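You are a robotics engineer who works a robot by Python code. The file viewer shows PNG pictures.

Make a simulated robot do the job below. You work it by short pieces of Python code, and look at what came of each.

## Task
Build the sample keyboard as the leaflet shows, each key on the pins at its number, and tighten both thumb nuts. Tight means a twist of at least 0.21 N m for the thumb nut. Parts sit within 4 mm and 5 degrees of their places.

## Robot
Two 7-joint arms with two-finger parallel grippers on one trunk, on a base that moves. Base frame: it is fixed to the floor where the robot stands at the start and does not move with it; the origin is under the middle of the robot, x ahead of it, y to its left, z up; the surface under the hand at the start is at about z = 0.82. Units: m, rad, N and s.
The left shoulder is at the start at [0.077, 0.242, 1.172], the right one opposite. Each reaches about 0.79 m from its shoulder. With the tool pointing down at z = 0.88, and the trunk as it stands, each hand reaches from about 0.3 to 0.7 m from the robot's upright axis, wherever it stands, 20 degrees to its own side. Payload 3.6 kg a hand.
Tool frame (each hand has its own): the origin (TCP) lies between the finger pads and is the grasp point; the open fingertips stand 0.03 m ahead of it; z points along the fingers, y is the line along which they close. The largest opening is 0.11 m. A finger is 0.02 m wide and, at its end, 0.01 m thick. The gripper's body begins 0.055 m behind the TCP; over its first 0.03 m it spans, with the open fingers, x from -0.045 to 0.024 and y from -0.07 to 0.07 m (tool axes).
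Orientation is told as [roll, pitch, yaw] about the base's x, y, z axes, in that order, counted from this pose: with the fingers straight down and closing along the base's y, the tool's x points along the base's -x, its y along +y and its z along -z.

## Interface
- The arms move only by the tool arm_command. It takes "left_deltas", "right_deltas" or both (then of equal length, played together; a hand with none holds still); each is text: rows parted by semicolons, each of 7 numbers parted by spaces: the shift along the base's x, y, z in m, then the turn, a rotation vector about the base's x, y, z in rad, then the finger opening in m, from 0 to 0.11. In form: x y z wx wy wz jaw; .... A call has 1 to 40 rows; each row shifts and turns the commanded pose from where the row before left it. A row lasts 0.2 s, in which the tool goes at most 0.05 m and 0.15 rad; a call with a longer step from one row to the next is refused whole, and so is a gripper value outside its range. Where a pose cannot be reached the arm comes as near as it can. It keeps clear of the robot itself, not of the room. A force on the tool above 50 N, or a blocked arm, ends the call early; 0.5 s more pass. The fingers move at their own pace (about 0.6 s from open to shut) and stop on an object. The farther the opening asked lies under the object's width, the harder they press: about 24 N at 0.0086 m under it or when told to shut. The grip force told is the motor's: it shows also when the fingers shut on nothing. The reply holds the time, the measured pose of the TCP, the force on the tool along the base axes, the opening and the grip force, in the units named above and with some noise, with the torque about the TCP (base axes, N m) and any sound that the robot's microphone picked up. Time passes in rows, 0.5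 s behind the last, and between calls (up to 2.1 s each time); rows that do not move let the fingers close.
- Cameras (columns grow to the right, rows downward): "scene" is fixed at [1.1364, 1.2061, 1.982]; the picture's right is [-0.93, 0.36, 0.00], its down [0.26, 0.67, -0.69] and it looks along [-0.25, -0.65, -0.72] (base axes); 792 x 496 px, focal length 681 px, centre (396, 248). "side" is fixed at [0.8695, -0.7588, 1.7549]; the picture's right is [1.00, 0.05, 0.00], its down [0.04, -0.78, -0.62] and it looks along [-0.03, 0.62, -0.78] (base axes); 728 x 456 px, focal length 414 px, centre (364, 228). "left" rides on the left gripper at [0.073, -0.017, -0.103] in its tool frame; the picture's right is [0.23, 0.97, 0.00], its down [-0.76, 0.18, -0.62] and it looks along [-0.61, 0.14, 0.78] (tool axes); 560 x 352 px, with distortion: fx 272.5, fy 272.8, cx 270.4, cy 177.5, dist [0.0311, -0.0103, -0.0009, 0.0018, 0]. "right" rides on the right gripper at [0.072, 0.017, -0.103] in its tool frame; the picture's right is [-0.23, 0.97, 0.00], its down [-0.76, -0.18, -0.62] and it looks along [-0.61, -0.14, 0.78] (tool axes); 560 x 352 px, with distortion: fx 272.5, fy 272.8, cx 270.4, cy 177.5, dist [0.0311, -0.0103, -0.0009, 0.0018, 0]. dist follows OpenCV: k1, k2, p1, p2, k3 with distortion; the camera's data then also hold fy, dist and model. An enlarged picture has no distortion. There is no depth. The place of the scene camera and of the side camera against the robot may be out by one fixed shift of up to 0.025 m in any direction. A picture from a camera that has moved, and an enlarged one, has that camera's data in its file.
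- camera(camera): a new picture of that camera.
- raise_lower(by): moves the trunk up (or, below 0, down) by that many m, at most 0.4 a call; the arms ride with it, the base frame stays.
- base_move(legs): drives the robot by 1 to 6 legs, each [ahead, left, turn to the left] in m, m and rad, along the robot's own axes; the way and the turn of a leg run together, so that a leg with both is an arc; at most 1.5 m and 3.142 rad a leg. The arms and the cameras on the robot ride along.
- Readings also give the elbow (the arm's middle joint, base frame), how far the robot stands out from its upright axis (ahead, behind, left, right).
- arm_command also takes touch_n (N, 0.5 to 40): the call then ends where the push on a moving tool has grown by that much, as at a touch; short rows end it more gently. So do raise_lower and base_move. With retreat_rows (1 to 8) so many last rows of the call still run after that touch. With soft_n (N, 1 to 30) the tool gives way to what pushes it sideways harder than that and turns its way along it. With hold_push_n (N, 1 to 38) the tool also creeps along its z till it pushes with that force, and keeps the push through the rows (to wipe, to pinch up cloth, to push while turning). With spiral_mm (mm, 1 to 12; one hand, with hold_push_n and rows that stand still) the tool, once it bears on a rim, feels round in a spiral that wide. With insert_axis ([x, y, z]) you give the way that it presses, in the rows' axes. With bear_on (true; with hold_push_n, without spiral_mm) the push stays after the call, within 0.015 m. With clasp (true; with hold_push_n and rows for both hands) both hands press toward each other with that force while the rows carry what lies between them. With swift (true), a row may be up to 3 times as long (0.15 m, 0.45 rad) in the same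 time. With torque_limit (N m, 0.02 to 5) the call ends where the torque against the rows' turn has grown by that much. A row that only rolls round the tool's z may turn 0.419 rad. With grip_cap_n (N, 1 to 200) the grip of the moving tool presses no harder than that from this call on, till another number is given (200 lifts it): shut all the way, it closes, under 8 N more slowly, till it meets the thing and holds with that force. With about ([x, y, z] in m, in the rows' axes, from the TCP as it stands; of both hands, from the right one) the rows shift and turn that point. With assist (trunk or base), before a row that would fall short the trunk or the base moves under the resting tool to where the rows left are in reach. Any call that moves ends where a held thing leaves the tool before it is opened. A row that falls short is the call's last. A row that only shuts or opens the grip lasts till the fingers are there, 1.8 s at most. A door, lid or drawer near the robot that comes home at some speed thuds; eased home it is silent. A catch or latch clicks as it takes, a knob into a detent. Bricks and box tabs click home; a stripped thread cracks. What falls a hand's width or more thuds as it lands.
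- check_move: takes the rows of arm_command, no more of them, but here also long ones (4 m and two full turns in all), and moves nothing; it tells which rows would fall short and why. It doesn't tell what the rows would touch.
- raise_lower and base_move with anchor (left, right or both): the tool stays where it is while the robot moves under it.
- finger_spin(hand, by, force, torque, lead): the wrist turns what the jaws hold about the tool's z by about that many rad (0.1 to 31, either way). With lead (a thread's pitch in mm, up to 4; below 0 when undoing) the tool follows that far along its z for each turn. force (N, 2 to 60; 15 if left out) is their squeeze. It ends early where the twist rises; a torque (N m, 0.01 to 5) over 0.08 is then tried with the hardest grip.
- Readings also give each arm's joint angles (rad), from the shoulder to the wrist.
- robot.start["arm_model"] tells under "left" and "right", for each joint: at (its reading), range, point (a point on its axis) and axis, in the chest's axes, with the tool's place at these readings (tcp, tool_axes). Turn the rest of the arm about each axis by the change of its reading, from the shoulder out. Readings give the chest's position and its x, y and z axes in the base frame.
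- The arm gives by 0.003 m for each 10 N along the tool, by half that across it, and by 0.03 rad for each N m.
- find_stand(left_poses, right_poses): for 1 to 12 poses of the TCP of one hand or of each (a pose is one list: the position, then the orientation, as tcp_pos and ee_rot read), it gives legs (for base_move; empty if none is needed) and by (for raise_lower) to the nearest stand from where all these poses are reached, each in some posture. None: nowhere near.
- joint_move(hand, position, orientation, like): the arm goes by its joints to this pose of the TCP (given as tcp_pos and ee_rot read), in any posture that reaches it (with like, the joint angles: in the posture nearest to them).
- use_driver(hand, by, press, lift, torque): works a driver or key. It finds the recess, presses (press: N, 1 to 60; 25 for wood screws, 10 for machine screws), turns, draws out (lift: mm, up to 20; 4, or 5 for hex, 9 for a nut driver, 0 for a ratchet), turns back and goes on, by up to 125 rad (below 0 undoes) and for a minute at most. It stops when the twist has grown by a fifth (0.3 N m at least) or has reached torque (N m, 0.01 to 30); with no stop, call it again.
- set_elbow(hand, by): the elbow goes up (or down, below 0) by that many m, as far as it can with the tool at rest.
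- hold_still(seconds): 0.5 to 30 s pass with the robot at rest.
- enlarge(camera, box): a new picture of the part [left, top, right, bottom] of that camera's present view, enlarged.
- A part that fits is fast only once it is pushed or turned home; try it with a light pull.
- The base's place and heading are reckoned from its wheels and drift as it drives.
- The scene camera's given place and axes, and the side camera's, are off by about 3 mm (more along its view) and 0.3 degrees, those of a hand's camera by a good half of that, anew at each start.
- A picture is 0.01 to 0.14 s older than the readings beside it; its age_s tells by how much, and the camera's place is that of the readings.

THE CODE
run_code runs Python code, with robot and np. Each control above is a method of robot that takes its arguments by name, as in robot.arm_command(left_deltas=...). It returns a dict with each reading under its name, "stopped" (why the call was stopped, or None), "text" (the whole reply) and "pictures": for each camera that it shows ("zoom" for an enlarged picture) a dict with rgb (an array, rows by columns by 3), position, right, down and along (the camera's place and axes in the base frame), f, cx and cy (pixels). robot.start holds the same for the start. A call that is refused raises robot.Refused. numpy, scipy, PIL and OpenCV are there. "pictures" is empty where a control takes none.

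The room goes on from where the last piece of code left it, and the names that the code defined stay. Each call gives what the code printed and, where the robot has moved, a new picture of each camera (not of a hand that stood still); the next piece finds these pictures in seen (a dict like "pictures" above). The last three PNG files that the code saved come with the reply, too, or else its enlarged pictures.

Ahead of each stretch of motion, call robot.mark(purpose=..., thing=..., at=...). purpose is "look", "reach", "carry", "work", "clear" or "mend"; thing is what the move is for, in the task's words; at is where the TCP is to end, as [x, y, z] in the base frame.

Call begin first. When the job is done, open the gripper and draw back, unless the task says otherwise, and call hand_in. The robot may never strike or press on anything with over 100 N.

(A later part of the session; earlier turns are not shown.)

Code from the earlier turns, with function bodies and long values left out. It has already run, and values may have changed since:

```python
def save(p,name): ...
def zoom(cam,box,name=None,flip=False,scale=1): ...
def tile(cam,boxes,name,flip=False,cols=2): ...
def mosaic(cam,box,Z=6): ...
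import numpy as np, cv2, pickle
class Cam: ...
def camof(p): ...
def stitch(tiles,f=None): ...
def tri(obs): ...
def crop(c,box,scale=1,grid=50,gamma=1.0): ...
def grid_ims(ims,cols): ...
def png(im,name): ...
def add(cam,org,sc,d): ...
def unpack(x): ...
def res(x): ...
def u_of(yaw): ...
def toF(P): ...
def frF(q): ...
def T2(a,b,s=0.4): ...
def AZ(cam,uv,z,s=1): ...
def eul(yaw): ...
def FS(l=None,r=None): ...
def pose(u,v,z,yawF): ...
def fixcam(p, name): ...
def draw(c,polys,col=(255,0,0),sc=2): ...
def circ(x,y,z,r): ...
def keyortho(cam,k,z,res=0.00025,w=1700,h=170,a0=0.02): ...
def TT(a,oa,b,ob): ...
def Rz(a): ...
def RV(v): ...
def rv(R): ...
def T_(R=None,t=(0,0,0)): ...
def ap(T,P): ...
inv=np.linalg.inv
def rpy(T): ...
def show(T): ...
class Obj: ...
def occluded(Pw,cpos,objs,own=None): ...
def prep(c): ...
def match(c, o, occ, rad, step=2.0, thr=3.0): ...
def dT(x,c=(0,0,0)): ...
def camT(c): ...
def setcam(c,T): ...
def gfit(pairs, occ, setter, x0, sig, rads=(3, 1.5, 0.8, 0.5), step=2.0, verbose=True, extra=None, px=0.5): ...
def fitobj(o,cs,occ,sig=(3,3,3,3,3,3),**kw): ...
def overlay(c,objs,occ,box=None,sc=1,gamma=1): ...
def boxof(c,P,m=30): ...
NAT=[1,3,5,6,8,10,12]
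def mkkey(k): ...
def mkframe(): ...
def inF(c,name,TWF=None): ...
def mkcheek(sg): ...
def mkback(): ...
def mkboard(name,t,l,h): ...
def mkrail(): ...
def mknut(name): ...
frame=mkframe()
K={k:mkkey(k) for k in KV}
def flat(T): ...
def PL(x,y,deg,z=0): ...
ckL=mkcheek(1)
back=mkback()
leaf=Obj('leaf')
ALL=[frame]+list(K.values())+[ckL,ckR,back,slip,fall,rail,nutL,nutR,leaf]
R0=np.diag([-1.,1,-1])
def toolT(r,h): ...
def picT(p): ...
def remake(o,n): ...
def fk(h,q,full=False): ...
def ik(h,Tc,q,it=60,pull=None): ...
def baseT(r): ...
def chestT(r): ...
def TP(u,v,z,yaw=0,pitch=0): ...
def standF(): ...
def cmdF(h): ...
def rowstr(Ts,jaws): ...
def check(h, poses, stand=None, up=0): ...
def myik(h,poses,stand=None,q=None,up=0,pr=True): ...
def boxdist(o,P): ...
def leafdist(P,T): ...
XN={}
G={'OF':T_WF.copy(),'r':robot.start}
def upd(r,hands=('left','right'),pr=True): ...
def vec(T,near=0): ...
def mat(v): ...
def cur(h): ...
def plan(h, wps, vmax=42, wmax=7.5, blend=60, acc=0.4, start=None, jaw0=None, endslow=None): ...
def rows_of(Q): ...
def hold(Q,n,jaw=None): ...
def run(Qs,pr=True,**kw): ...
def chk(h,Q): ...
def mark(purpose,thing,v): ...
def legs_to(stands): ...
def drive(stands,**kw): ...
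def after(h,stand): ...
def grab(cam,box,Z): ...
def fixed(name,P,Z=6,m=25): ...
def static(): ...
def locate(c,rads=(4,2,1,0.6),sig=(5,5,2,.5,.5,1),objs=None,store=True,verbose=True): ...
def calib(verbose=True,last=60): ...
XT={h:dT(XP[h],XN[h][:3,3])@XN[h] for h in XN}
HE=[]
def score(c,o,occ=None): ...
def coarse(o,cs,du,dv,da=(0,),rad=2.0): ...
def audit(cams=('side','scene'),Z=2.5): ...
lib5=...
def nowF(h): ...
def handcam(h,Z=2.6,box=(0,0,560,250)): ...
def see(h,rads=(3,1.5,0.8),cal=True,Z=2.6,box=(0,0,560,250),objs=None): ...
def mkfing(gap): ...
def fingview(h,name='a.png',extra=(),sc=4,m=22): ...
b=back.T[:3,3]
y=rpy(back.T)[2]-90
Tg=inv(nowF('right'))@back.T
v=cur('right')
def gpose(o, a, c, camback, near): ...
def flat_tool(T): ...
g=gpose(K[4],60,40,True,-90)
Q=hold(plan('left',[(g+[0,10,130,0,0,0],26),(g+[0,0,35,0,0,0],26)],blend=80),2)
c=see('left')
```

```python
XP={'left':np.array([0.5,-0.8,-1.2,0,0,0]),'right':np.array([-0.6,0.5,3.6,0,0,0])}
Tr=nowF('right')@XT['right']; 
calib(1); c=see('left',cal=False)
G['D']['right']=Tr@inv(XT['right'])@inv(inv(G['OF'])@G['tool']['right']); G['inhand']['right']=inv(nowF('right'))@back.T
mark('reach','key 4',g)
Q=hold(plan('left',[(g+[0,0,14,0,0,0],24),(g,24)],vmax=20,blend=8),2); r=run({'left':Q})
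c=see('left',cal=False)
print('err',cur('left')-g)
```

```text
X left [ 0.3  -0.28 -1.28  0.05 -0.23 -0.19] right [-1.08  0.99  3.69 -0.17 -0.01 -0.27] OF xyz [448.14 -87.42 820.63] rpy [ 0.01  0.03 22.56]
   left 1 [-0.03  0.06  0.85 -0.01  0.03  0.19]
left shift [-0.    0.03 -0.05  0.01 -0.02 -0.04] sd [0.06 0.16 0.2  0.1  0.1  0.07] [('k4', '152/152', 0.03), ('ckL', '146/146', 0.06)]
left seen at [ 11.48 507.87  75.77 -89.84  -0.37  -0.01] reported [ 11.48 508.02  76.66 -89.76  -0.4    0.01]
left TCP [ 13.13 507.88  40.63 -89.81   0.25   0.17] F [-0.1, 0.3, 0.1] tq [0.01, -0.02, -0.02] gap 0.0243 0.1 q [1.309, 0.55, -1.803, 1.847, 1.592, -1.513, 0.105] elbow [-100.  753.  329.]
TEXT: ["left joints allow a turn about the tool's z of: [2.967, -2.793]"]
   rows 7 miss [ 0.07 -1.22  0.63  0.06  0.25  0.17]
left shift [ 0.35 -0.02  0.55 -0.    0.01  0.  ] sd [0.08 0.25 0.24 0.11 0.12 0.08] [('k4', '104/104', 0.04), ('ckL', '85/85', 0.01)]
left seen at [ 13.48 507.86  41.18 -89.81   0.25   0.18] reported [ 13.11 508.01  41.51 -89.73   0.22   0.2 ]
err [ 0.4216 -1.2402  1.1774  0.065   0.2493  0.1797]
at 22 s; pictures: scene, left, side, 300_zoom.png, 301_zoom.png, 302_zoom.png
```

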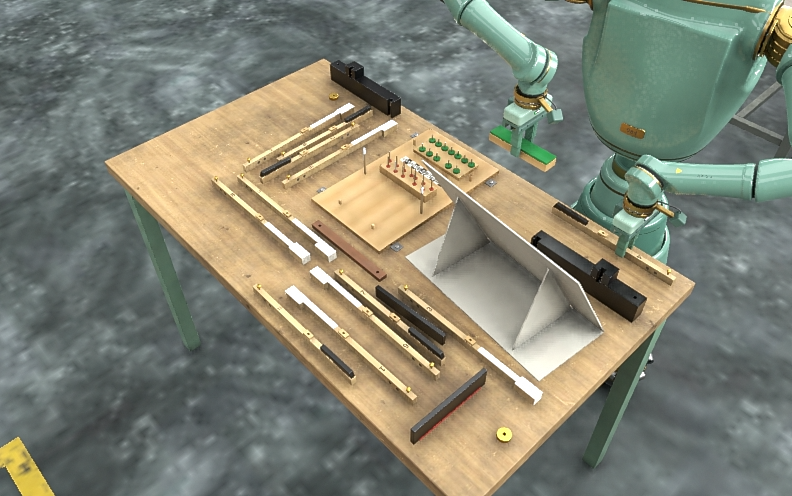

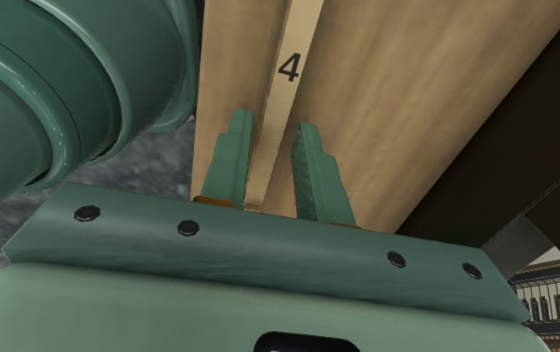

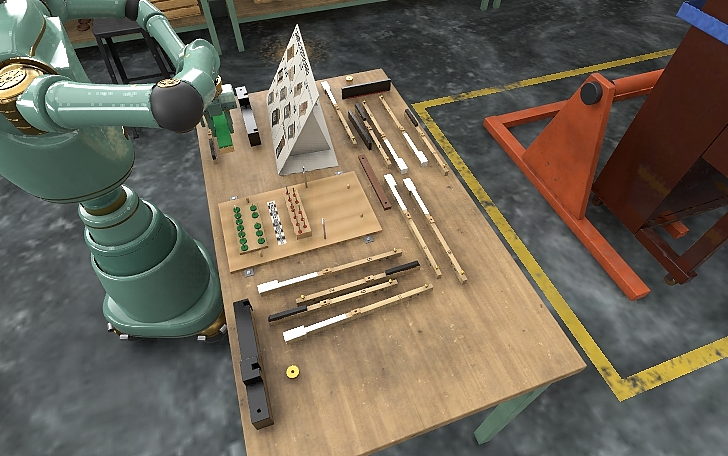

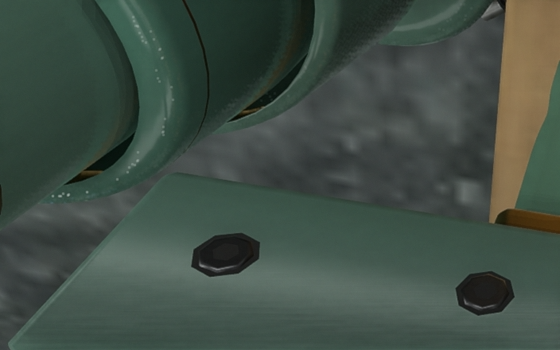

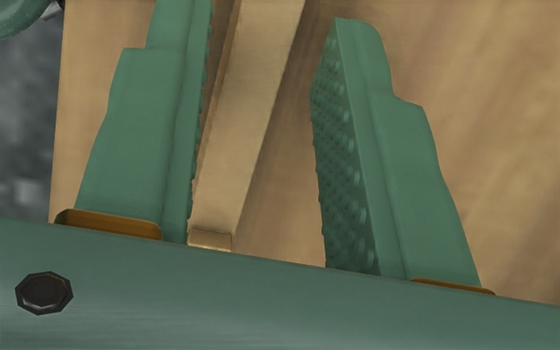

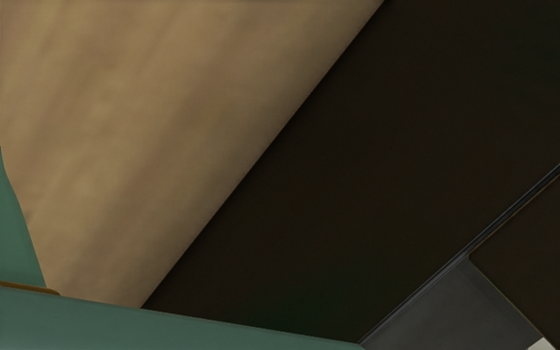

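```python
def keybox(o,T=None):
    back_=205 if int(o.name[1:]) in NAT else 188; fr=-175 if int(o.name[1:]) in NAT else -139
    return ap(o.T if T is None else T,[[a,b,c] for a in (fr,back_) for b in (-15,15) for c in (0,35)])
def grip(h,o,jaw=0):
    Tg=inv(nowF(h))@o.T
    r=run({h:hold(np.r_[cur(h),G['jaw'][h]][None],1,jaw)},pr=False); print('gap',r[h+'_finger_gap'],r[h+'_finger_force'],'F',r[h+'_wrist_force'])
    G['held'][h]=o; G['inhand'][h]=Tg; return r
def inhand(h): 
    Tg=G['inhand'][h]; s=1 if Tg[0,0]>0 else -1; T=inv(Tg)@T_(inv(Rz(np.pi if s>0 else 0)@R0)); return 'tool in part: '+show(T)
v=cur('left'); mark('reach','key 4',v); grip('left',K[4]); print(inhand('left'))
Q=hold(plan('left',[([v[0],v[1],120,-90],0),([0,570,190,-90],0)],blend=60),1); print(chk('left',Q))
mark('carry','key 4',Q[-1]); r=run({'left':Q})
K[4].T=nowF('left')@G['inhand']['left']
c=handcam('left'); sc=fixed('scene',keybox(K[4])); 
fitobj(K[4],[c,sc],ALL,sig=(2,2,2,1,3,1),rads=(3,1.5,.8)); G['inhand']['left']=inv(nowF('left'))@K[4].T; print(show(K[4].T),inhand('left'))
png(overlay(c,[K[4]],ALL),'b.png'); png(overlay(sc,[K[4]],ALL),'a.png')
```

```text
TEXT: ["left joints allow a turn about the tool's z of: [2.967, -2.793]"]
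gap 0.0114 23.7 F [0.1, -0.4, 0.9]
tool in part: xyz [58.76 -0.42 41.18] rpy [ 0.18 -0.25  0.06]
every row is in reach
left TCP [  0.65 570.65 191.32 -90.15   0.08  -0.2 ] F [0.7, -0.1, -0.9] tq [0.0, -0.03, 0.01] gap 0.0114 24.2 q [1.651, 0.827, -1.731, 2.145, 1.991, -1.719, 0.113] elbow [-144.  820.  424.]
TEXT: ["left joints allow a turn about the tool's z of: [3.665, -3.142]"]
   rows 8 miss [ 0.65  0.65  1.32 -0.15  0.08 -0.2 ]
[('left', 'k4', '67/68', 0.12), ('scene', 'k4', '232/232', 0.1)] sd [0.11 0.27 0.19 0.79 0.19 0.22]
xyz [  0.99 511.41 150.87] rpy [-0.03  0.02 89.72] tool in part: xyz [59.22  0.6  40.48] rpy [-0.17 -0.1   0.13]
at 24 s; pictures: scene, left, side, b.png, a.png
```

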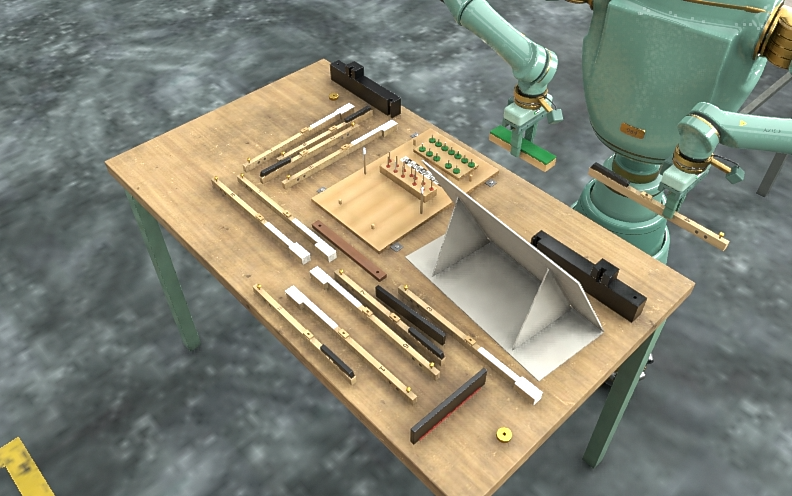

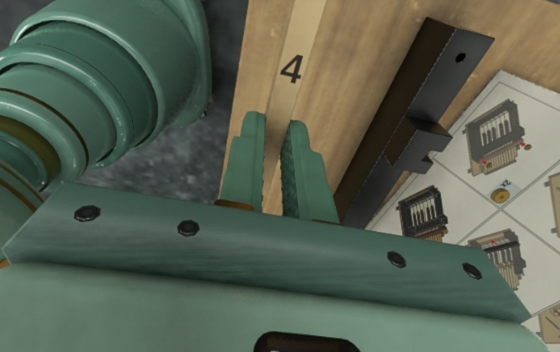

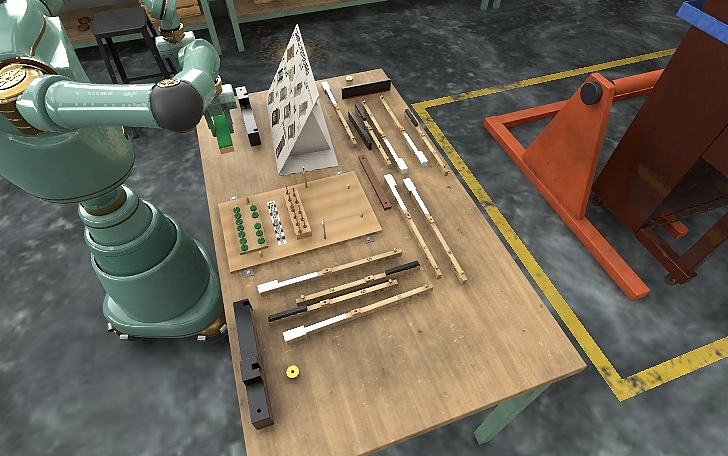

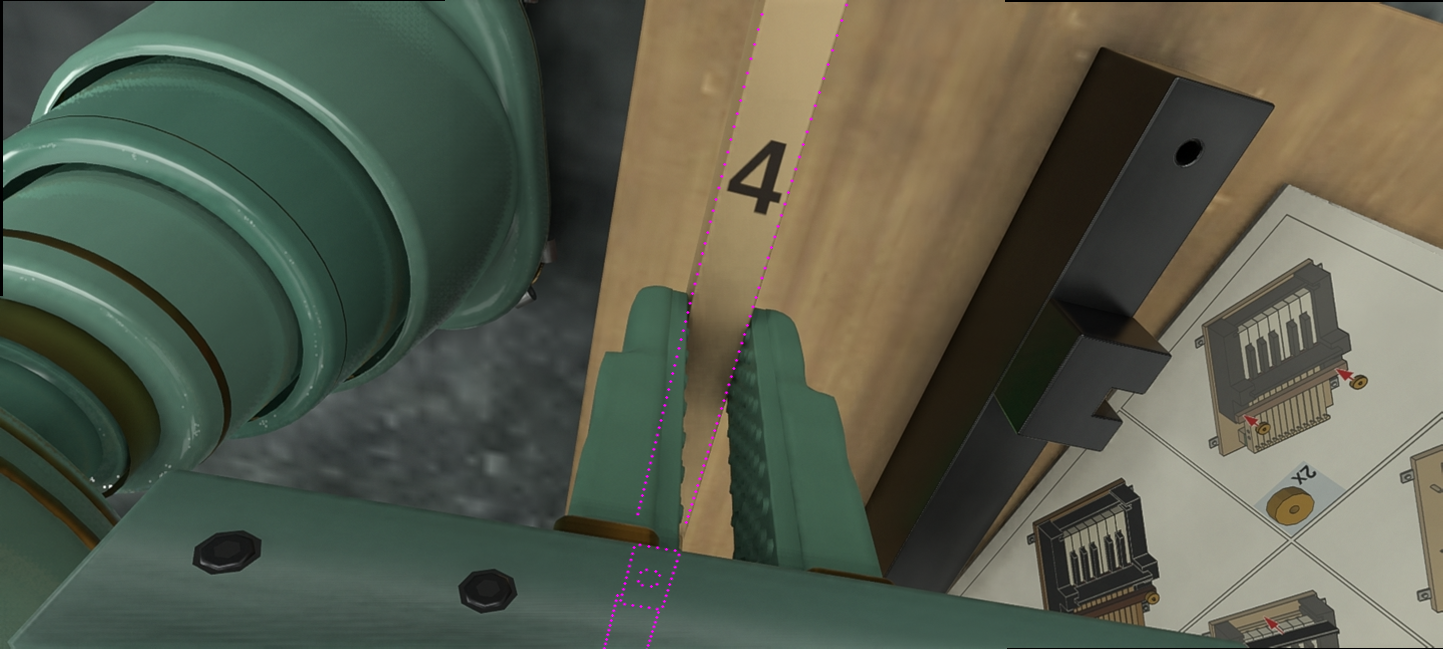

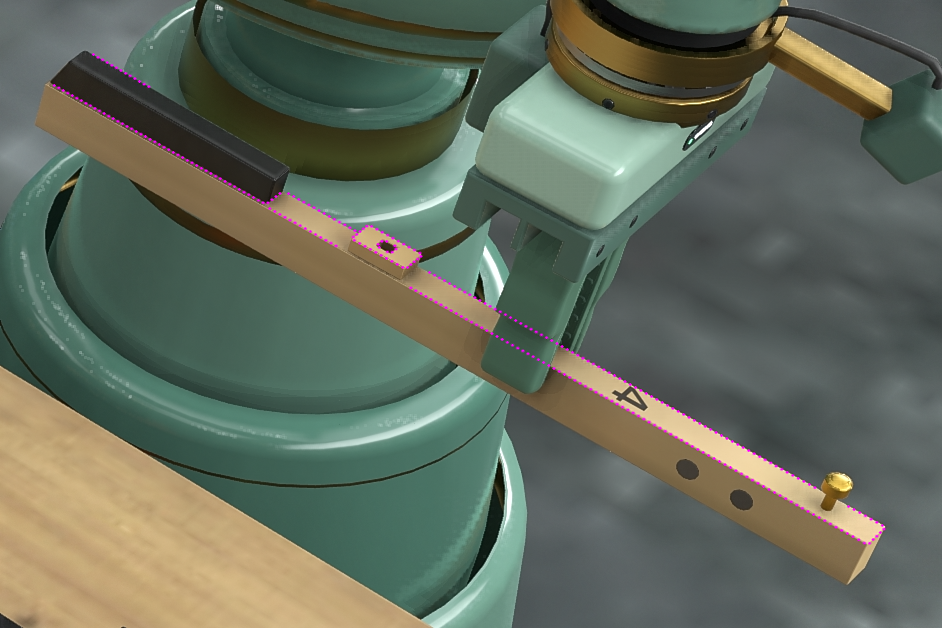

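```python
def armpts(h):
    r=G['r']; T,p,a=fk(h,r[h+'_joint angles'],True); return ap(inv(G['OF'])@chestT(r),p)
def sweep(stands):
    T=standF(); T0=T.copy(); out=[]
    for leg in legs_to(stands):
        d=[]
        for s in np.linspace(0,1,21):
            a=leg[2]*s; Vm=np.eye(2) if abs(a)<1e-6 else np.array([[np.sin(a),np.cos(a)-1],[1-np.cos(a),np.sin(a)]])/a
            N=T@T_(Rz(a),np.r_[Vm@np.array(leg[:2])*1000*s,0]); M=N@inv(T0); row=[]
            for h in XN:
                e=leafdist(ap(M,armpts(h)),M@nowF(h))
                if h in G['held']:
                    o=G['held'][h]; P=o.samples(ap(o.T,[0,0,1e4]),8)[0] if o.name[0]=='k' else np.array([[a,b,0] for lo,hi in o.boxes for a in (lo[0],hi[0]) for b in (lo[1],hi[1])])
                    e=min(e,boxdist(leaf,ap(M@nowF(h)@G['inhand'][h],P*[1,1,0])).min())
                row.append(e)
            x,y=N[:2,3]; tb=np.hypot(max(-28-x,x-719,0),max(-628-y,y-669,0)); lg=min(np.hypot(x-a_,y-b_) for a_ in (20,675) for b_ in (-580,625))
            d.append(row+[tb,lg])
        T=N; print('leg',leg,'min leaf L,R / table edge / table leg',np.round(np.min(d,0)),'hands',[np.round((M@nowF(h))[:3,3]) for h in XN])
st=(-205,0,5); sweep([st])
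ps=[TP(380,0,100,-90),TP(380,0,48,-90),TP(268,-268,150,-45),TP(268,-268,40,0),TP(268,-200,150,-90),TP(280,61,80,-180),TP(265,-297,150,-180),TP(265,-297,42,-180),TP(280,-35,80,-180)]
print(check('right',ps,st)); myik('right',ps,st);
mark('carry','back rail',after('right',st))
r=drive([st]); G['stand']+=1; G['D']={h:np.eye(4) for h in XN}
def sync():
    for h,o in G['held'].items(): o.T=nowF(h)@G['inhand'][h]
sync(); c=see('right',rads=(8,4,2,1)); sync()
png(overlay(c,[frame,K[5],K[2],back],ALL),'b.png')
```

```text
leg [0.0999, -0.3437, -0.0809] min leaf L,R / table edge / table leg [ 80. 118. 177. 473.] hands [array([162., 214., 191.]), array([ 204., -132.,  202.])]
every row is in reach
   [380.   0. 100.] q [ 1.5   0.   -1.85  0.74 -1.91  1.5  -1.18] err 0 0 elbow [ 173. -184.  375.] leaf 99
   [380.   0.  48.] q [ 1.38 -0.1  -1.85  0.51 -1.9   1.43 -1.27] err 0 0 elbow [ 157. -154.  339.] leaf 114
   [ 268. -268.  150.] q [ 1.81  0.98 -2.07  1.84 -1.99  1.41 -1.83] err 0 0 elbow [  85. -465.  448.] leaf 376
   [ 268. -268.   40.] q [ 1.6   0.86 -2.15  1.66 -1.99  1.11 -2.5 ] err 0 0 elbow [ 109. -438.  402.] leaf 368
   [ 268. -200.  150.] q [ 1.7   0.84 -1.91  1.84 -2.07  1.5  -0.91] err 0 0 elbow [ 117. -430.  430.] leaf 289
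   [280.  61.  80.] q [ 1.37  0.04 -1.68  1.17 -2.28  1.61  0.77] err 0 0 elbow [ 166. -196.  339.] leaf 37
   [ 265. -297.  150.] q [ 1.54  1.1  -1.71  1.84 -2.17  1.6   0.37] err 0 0 elbow [  58. -487.  408.] leaf 396
   [ 265. -297.   42.] q [ 1.31  1.   -1.74  1.67 -2.2   1.33  0.45] err 0 0 elbow [  70. -468.  361.] leaf 397
   [280. -35.  80.] q [ 1.39  0.34 -1.71  1.46 -2.27  1.58  0.79] err 0 0 elbow [ 167. -290.  348.] leaf 133
left TCP [162.97 214.84 191.22 -94.79   0.08  -0.22] F [-0.2, -0.1, -0.6] tq [-0.02, 0.03, -0.02] gap 0.0114 23.8 q [1.651, 0.827, -1.733, 2.145, 1.993, -1.721, 0.113] elbow [ 45. 475. 423.]
right TCP [ 202.71 -131.24  201.51  -94.68   -0.17   -0.21] F [-1.3, 0.3, -1.7] tq [0.01, -0.01, 0.01] gap 0.0355 24.2 q [1.796, 0.747, -1.866, 2.094, -2.07, 1.607, -0.545] elbow [ 133. -408.  455.]
legs [[0.0999, -0.3437, -0.0809]] stand xyz [-204.14    3.08 -820.73] rpy [-0.01 -0.03  4.71] chest [0.289, -0.148, 1.2546] [0.8839, 0.4582, -0.0939]
right shift [ 1.89  6.88  0.96  0.34  0.04 -0.13] sd [0.12 0.05 0.1  0.08 0.08 0.04] [('frame', '363/369', 0.09), ('k2', '182/184', 0.13), ('k5', '230/230', 0.06), ('k9', '127/130', 0.06), ('k10', '207/208', 0.06), ('ckR', '85/94', 0.27)]
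X left [ 0.24 -0.32 -1.21  0.05 -0.22 -0.17] right [-1.22  0.96  3.62 -0.17  0.04 -0.25] OF xyz [448.9  -94.8  819.69] rpy [-0.01  0.01 22.63]
   right 2 [-0.   -0.   -0.13 -0.26 -0.   -0.  ]
right seen at [ 204.32 -125.24  203.19  -94.74   -0.09   -0.12] reported [ 204.32 -124.94  203.01  -94.75   -0.19   -0.13]
at 27 s; pictures: scene, right, left, side, b.png
```

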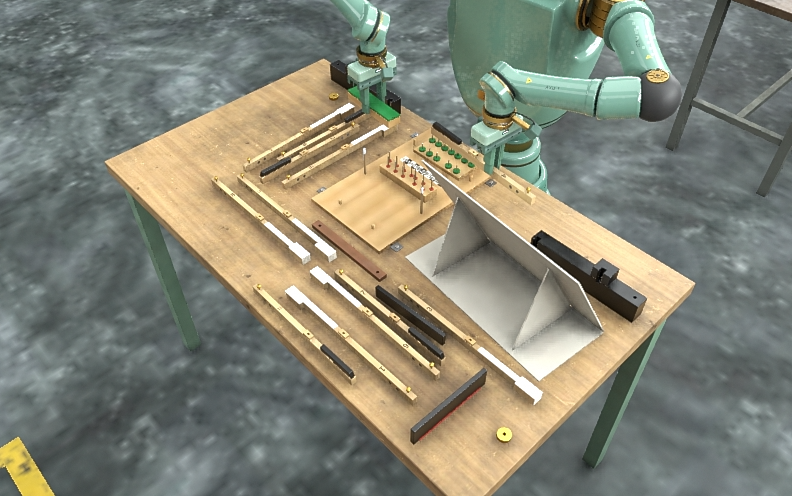

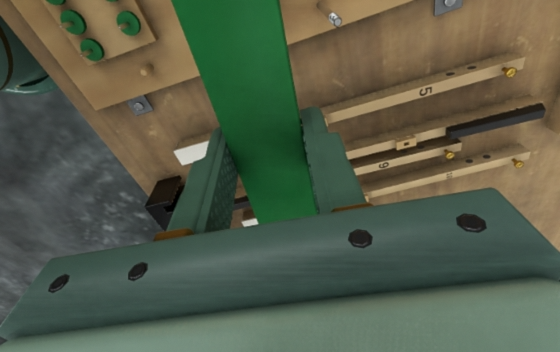

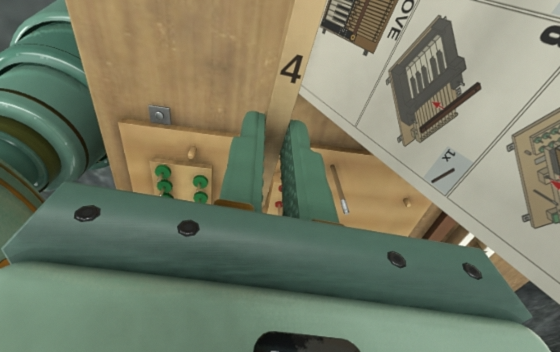

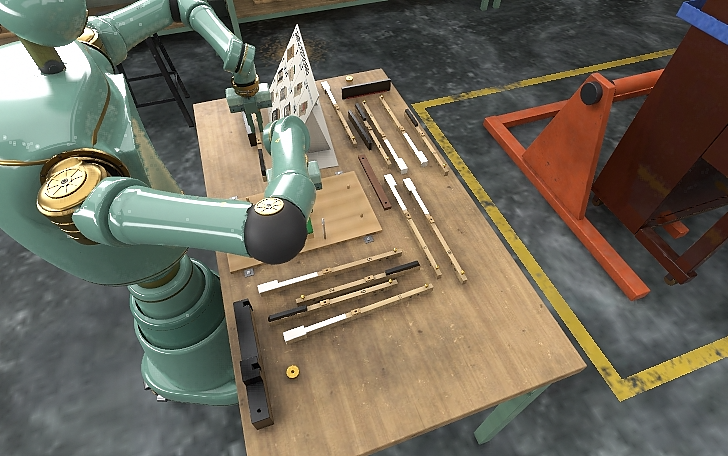

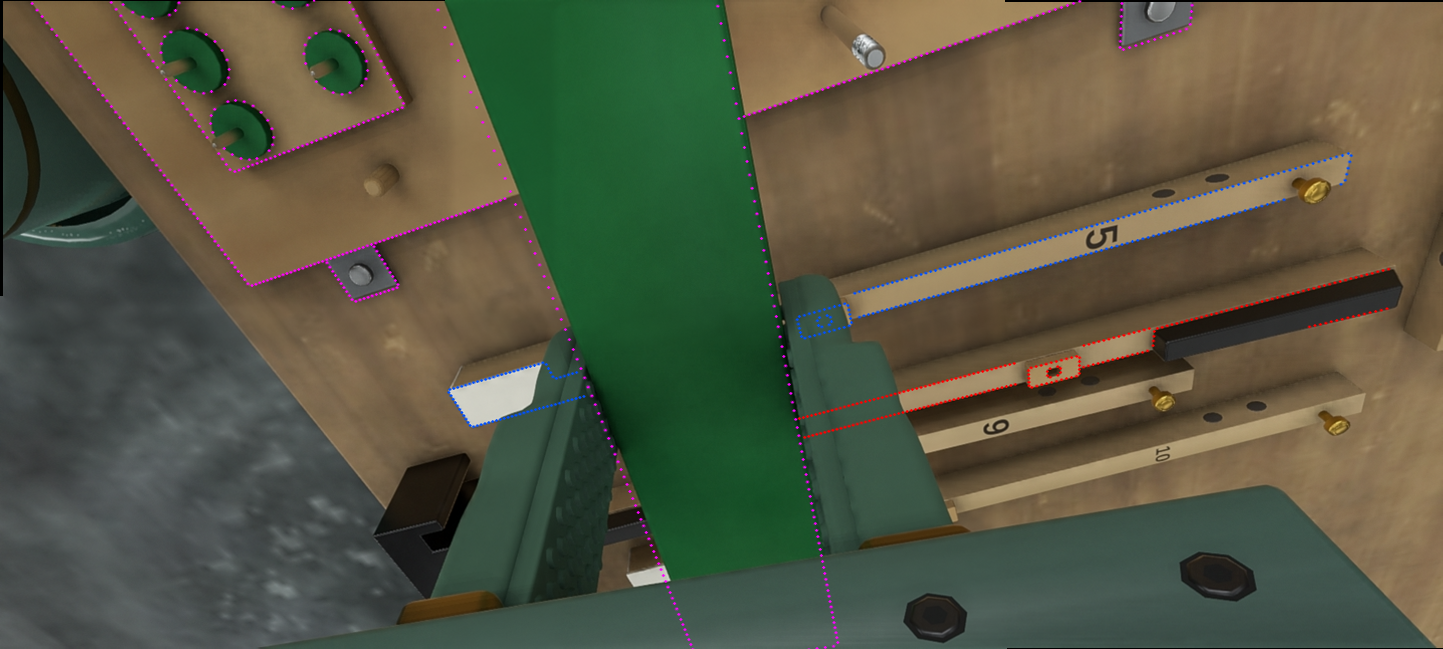

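```python
def toolfor(h,To,near=None): return vec(To@inv(G['inhand'][h]),G['yaw'][h] if near is None else near)
def bbox(o): return ap(o.T,[[a,b,c] for lo,hi in o.boxes for a in (lo[0],hi[0]) for b in (lo[1],hi[1]) for c in (lo[2],hi[2])])
def measure(h,cams=('side','scene'),cal=False,sig=(1.5,1.5,1.5,.4,.6,.6),rads=(2,1,0.6),out=True,gam=1,objs=None):
    sync(); o=G['held'][h]; c=see(h,cal=cal,objs=objs); sync(); T0=o.T.copy()
    fs=[fixed(n,bbox(o)) for n in cams]
    piv=ap(inv(o.T),ap(nowF(h),[0,0,25]))
    def st(x): o.T=T0@dT(x,piv)
    gfit([(k,o) for k in fs+[c]],ALL,st,np.zeros(6),sig,rads=rads)
    print(o.name,'by hand',show(T0),'| fitted',show(o.T))
    G['inhand'][h]=inv(nowF(h))@o.T; print(inhand(h))
    if out:
        png(overlay(c,[o]+[q for q in static()],ALL),'b.png')
        png(grid_ims([overlay(k,[o],ALL,boxof(k,bbox(o),50),min(2.2,900/np.ptp(boxof(k,bbox(o),50)[[0,2]])),gam) for k in fs],2),'a.png')
    return c,fs
Tb=PL(379.5,0,0,12)
t=toolfor('right',T_(None,[0,0,19])@Tb); print(t)
Q=hold(plan('right',[(t+[-10,0,90,0,0,0],20),(t,20)],blend=60,endslow=0.25),2); print(chk('right',Q)); print(np.round(Q[:,:4]))
mark('carry','back rail',t+[0,0,-19,0,0,0]); r=run({'right':Q})
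c,fs=measure('right',cal=True)
```

```text
[379.7064  -0.0314  66.3089 -90.2576  -0.1523  -0.3025]
every row is in reach
[[ 204. -125.  203.  -95.]
 [ 212. -119.  201.  -95.]
 [ 233. -104.  195.  -94.]
 [ 265.  -80.  186.  -93.]
 [ 297.  -55.  177.  -92.]
 [ 329.  -31.  168.  -91.]
 [ 358.  -10.  147.  -91.]
 [ 373.   -1.  115.  -90.]
 [ 377.   -0.   89.  -90.]
 [ 379.   -0.   72.  -90.]
 [ 380.   -0.   66.  -90.]
 [ 380.   -0.   66.  -90.]
 [ 380.   -0.   66.  -90.]]
right TCP [381.17  -1.29  66.46 -90.51  -0.15  -0.24] F [0.3, 0.1, 0.2] tq [0.0, 0.0, -0.01] gap 0.0355 24.0 q [1.435, -0.009, -1.862, 0.681, -1.911, 1.435, -1.18] elbow [ 172. -175.  355.]
TEXT: ["right joints allow a turn about the tool's z of: [4.363, -1.745]"]
   rows 12 miss [ 1.46 -1.25  0.15 -0.25  0.    0.06]
right shift [-1.55  0.3  -1.38 -0.21 -0.25  0.18] sd [0.09 0.09 0.12 0.14 0.05 0.05] [('frame', '177/180', 0.08), ('k8', '45/45', 0.21), ('k12', '117/129', 0.18), ('rail', '111/113', 0.09)]
X left [ 0.33 -0.34 -1.24  0.04 -0.23 -0.08] right [-1.03  0.82  3.64 -0.23  0.05 -0.14] OF xyz [449.54 -93.69 820.23] rpy [ 0.   -0.   22.49]
   right 2 [ 0.43  0.08  0.36  0.03  0.18 -0.05]
right seen at [379.77  -1.22  65.05 -90.37  -0.26  -0.31] reported [380.2   -1.06  65.51 -90.37  -0.26  -0.24]
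[('side', 'back', '86/94', 0.2), ('scene', 'back', '123/133', 0.12), ('right', 'back', '70/70', 0.16)] sd [0.1  0.25 0.15 0.25 0.5  0.16]
back by hand xyz [379.57  -1.26  29.74] rpy [-0.11 -0.01 -0.12] | fitted xyz [380.56  -1.43  29.69] rpy [-0.15 -0.31 -0.18]
tool in part: xyz [-0.61  0.11 35.37] rpy [-0.    0.11 89.8 ]
at 30 s; pictures: scene, right, side, b.png, a.png
```

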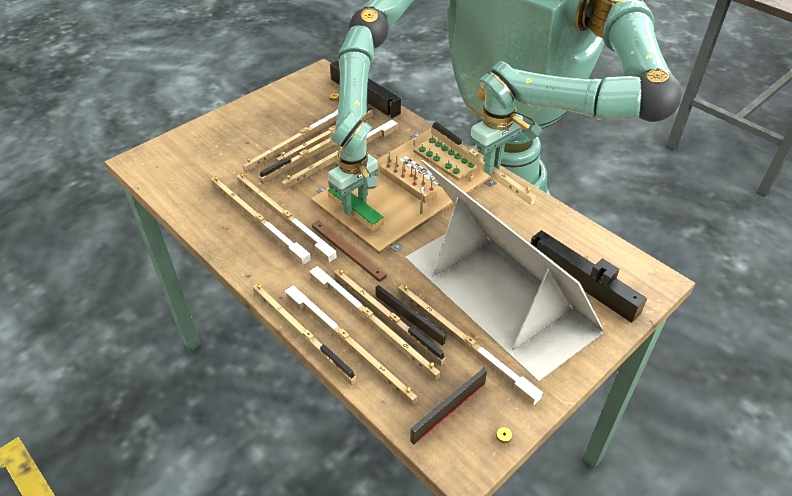

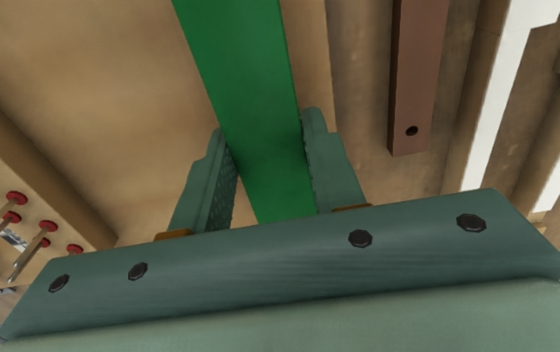

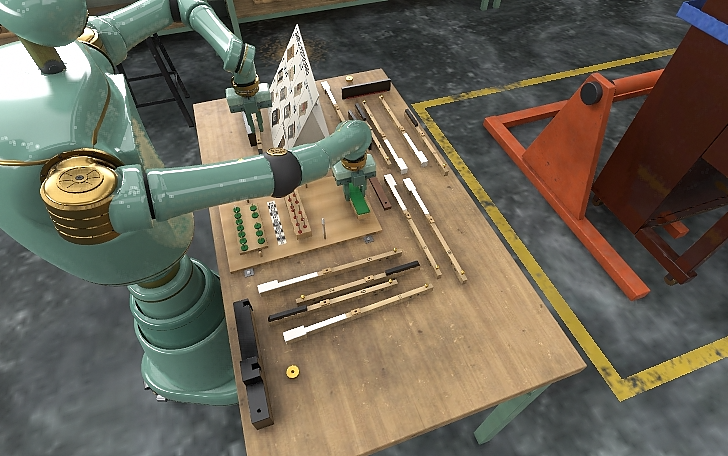

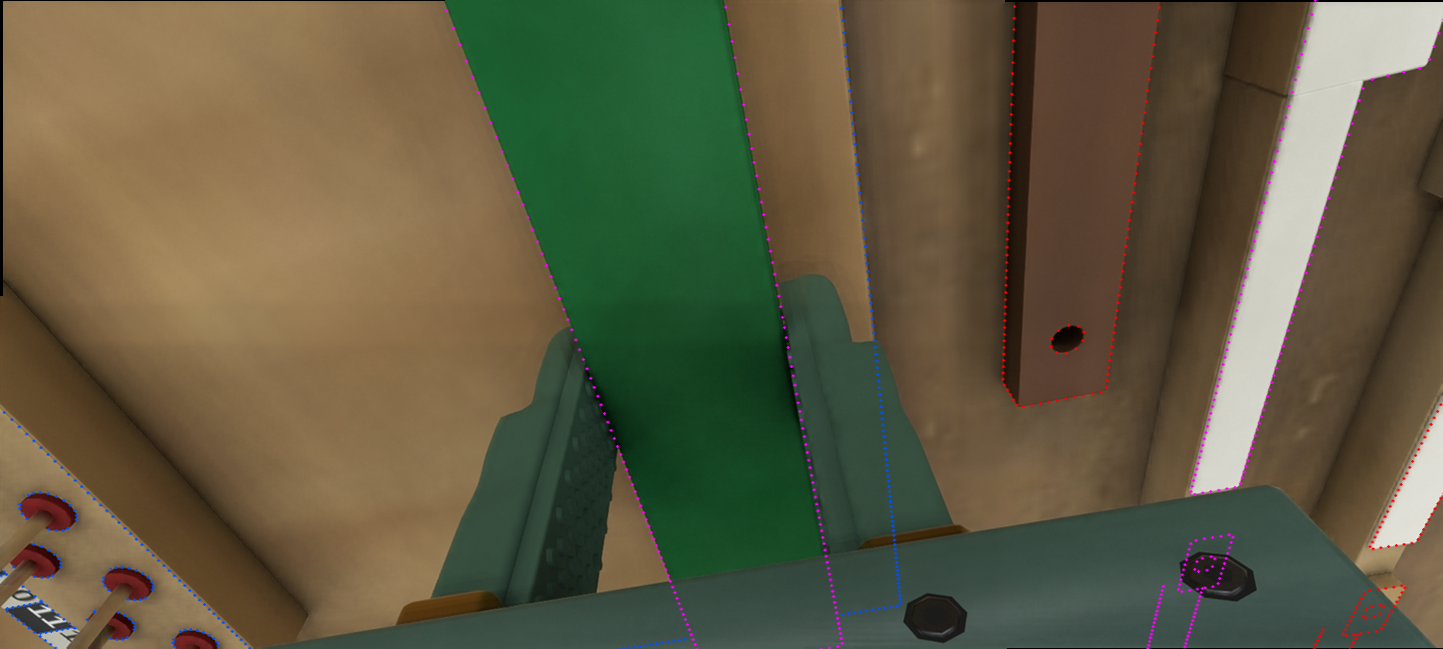

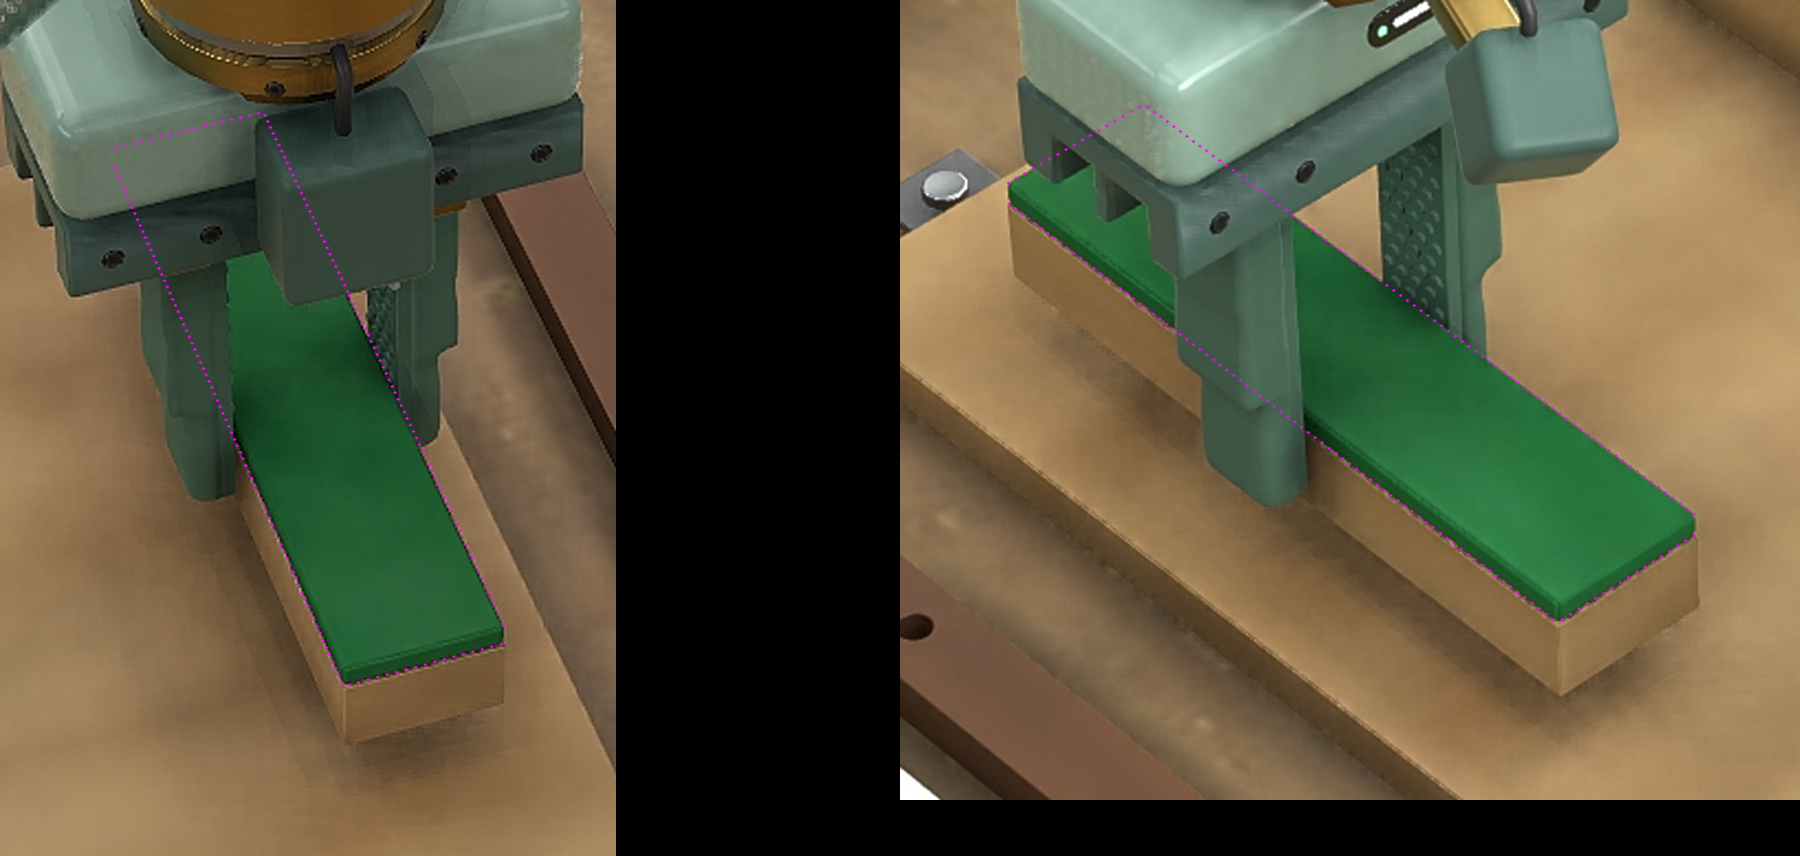

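```python
def line(h,pts,jaw=None):
    # pts: (vector, rows)
    Q=[np.r_[cur(h),G['jaw'][h]]]
    for v,n in pts:
        e=np.r_[v,G['jaw'][h] if jaw is None else jaw]; s=Q[-1]; Q+=[s+(e-s)*(i+1)/n for i in range(n)]
    return np.array(Q)
t=toolfor('right',Tb); up=np.array([0,0,1,0,0,0.])
Q=line('right',[(t+15*up,2),(t+9*up,4),(t-0.8*up,4)])
mark('work','back rail',t); r=run({'right':hold(Q,2)},touch_n=8)
print(r.get('right_mean force'))
c,fs=measure('right')
```

```text
right TCP [379.34   1.61  47.47 -90.21   0.1   -0.03] F [3.0, 0.1, 0.4] tq [0.01, -0.04, -0.12] gap 0.0355 23.6 q [1.395, -0.038, -1.859, 0.609, -1.904, 1.408, -1.21] elbow [ 163. -163.  341.]
TEXT: ["right joints allow a turn about the tool's z of: [4.363, -1.745]"]
   rows 12 miss [ 0.45  1.5   0.9  -0.01  0.22 -0.03]
[2.37, 0.13, 0.29]
right shift [-0.65 -1.24  1.13 -0.03 -0.21  0.01] sd [0.09 0.13 0.1  0.1  0.07 0.06] [('frame', '91/95', 0.07), ('k8', '9/9', 0.04), ('k12', '91/91', 0.15), ('rail', '111/115', 0.11)]
right seen at [378.66   0.37  48.59 -90.2    0.09  -0.15] reported [379.74   1.78  47.93 -90.2    0.11   0.04]
[('side', 'back', '87/95', 0.21), ('scene', 'back', '123/133', 0.11), ('right', 'back', '72/72', 0.15)] sd [0.1  0.26 0.15 0.26 0.5  0.16]
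back by hand xyz [379.35   0.39  13.22] rpy [ 0.2  -0.15 -0.  ] | fitted xyz [379.45   0.23  13.28] rpy [ 0.24 -0.4   0.05]
tool in part: xyz [-0.54  0.29 35.32] rpy [ 0.25  0.15 89.76]
at 32 s; pictures: scene, right, side, b.png, a.png
```

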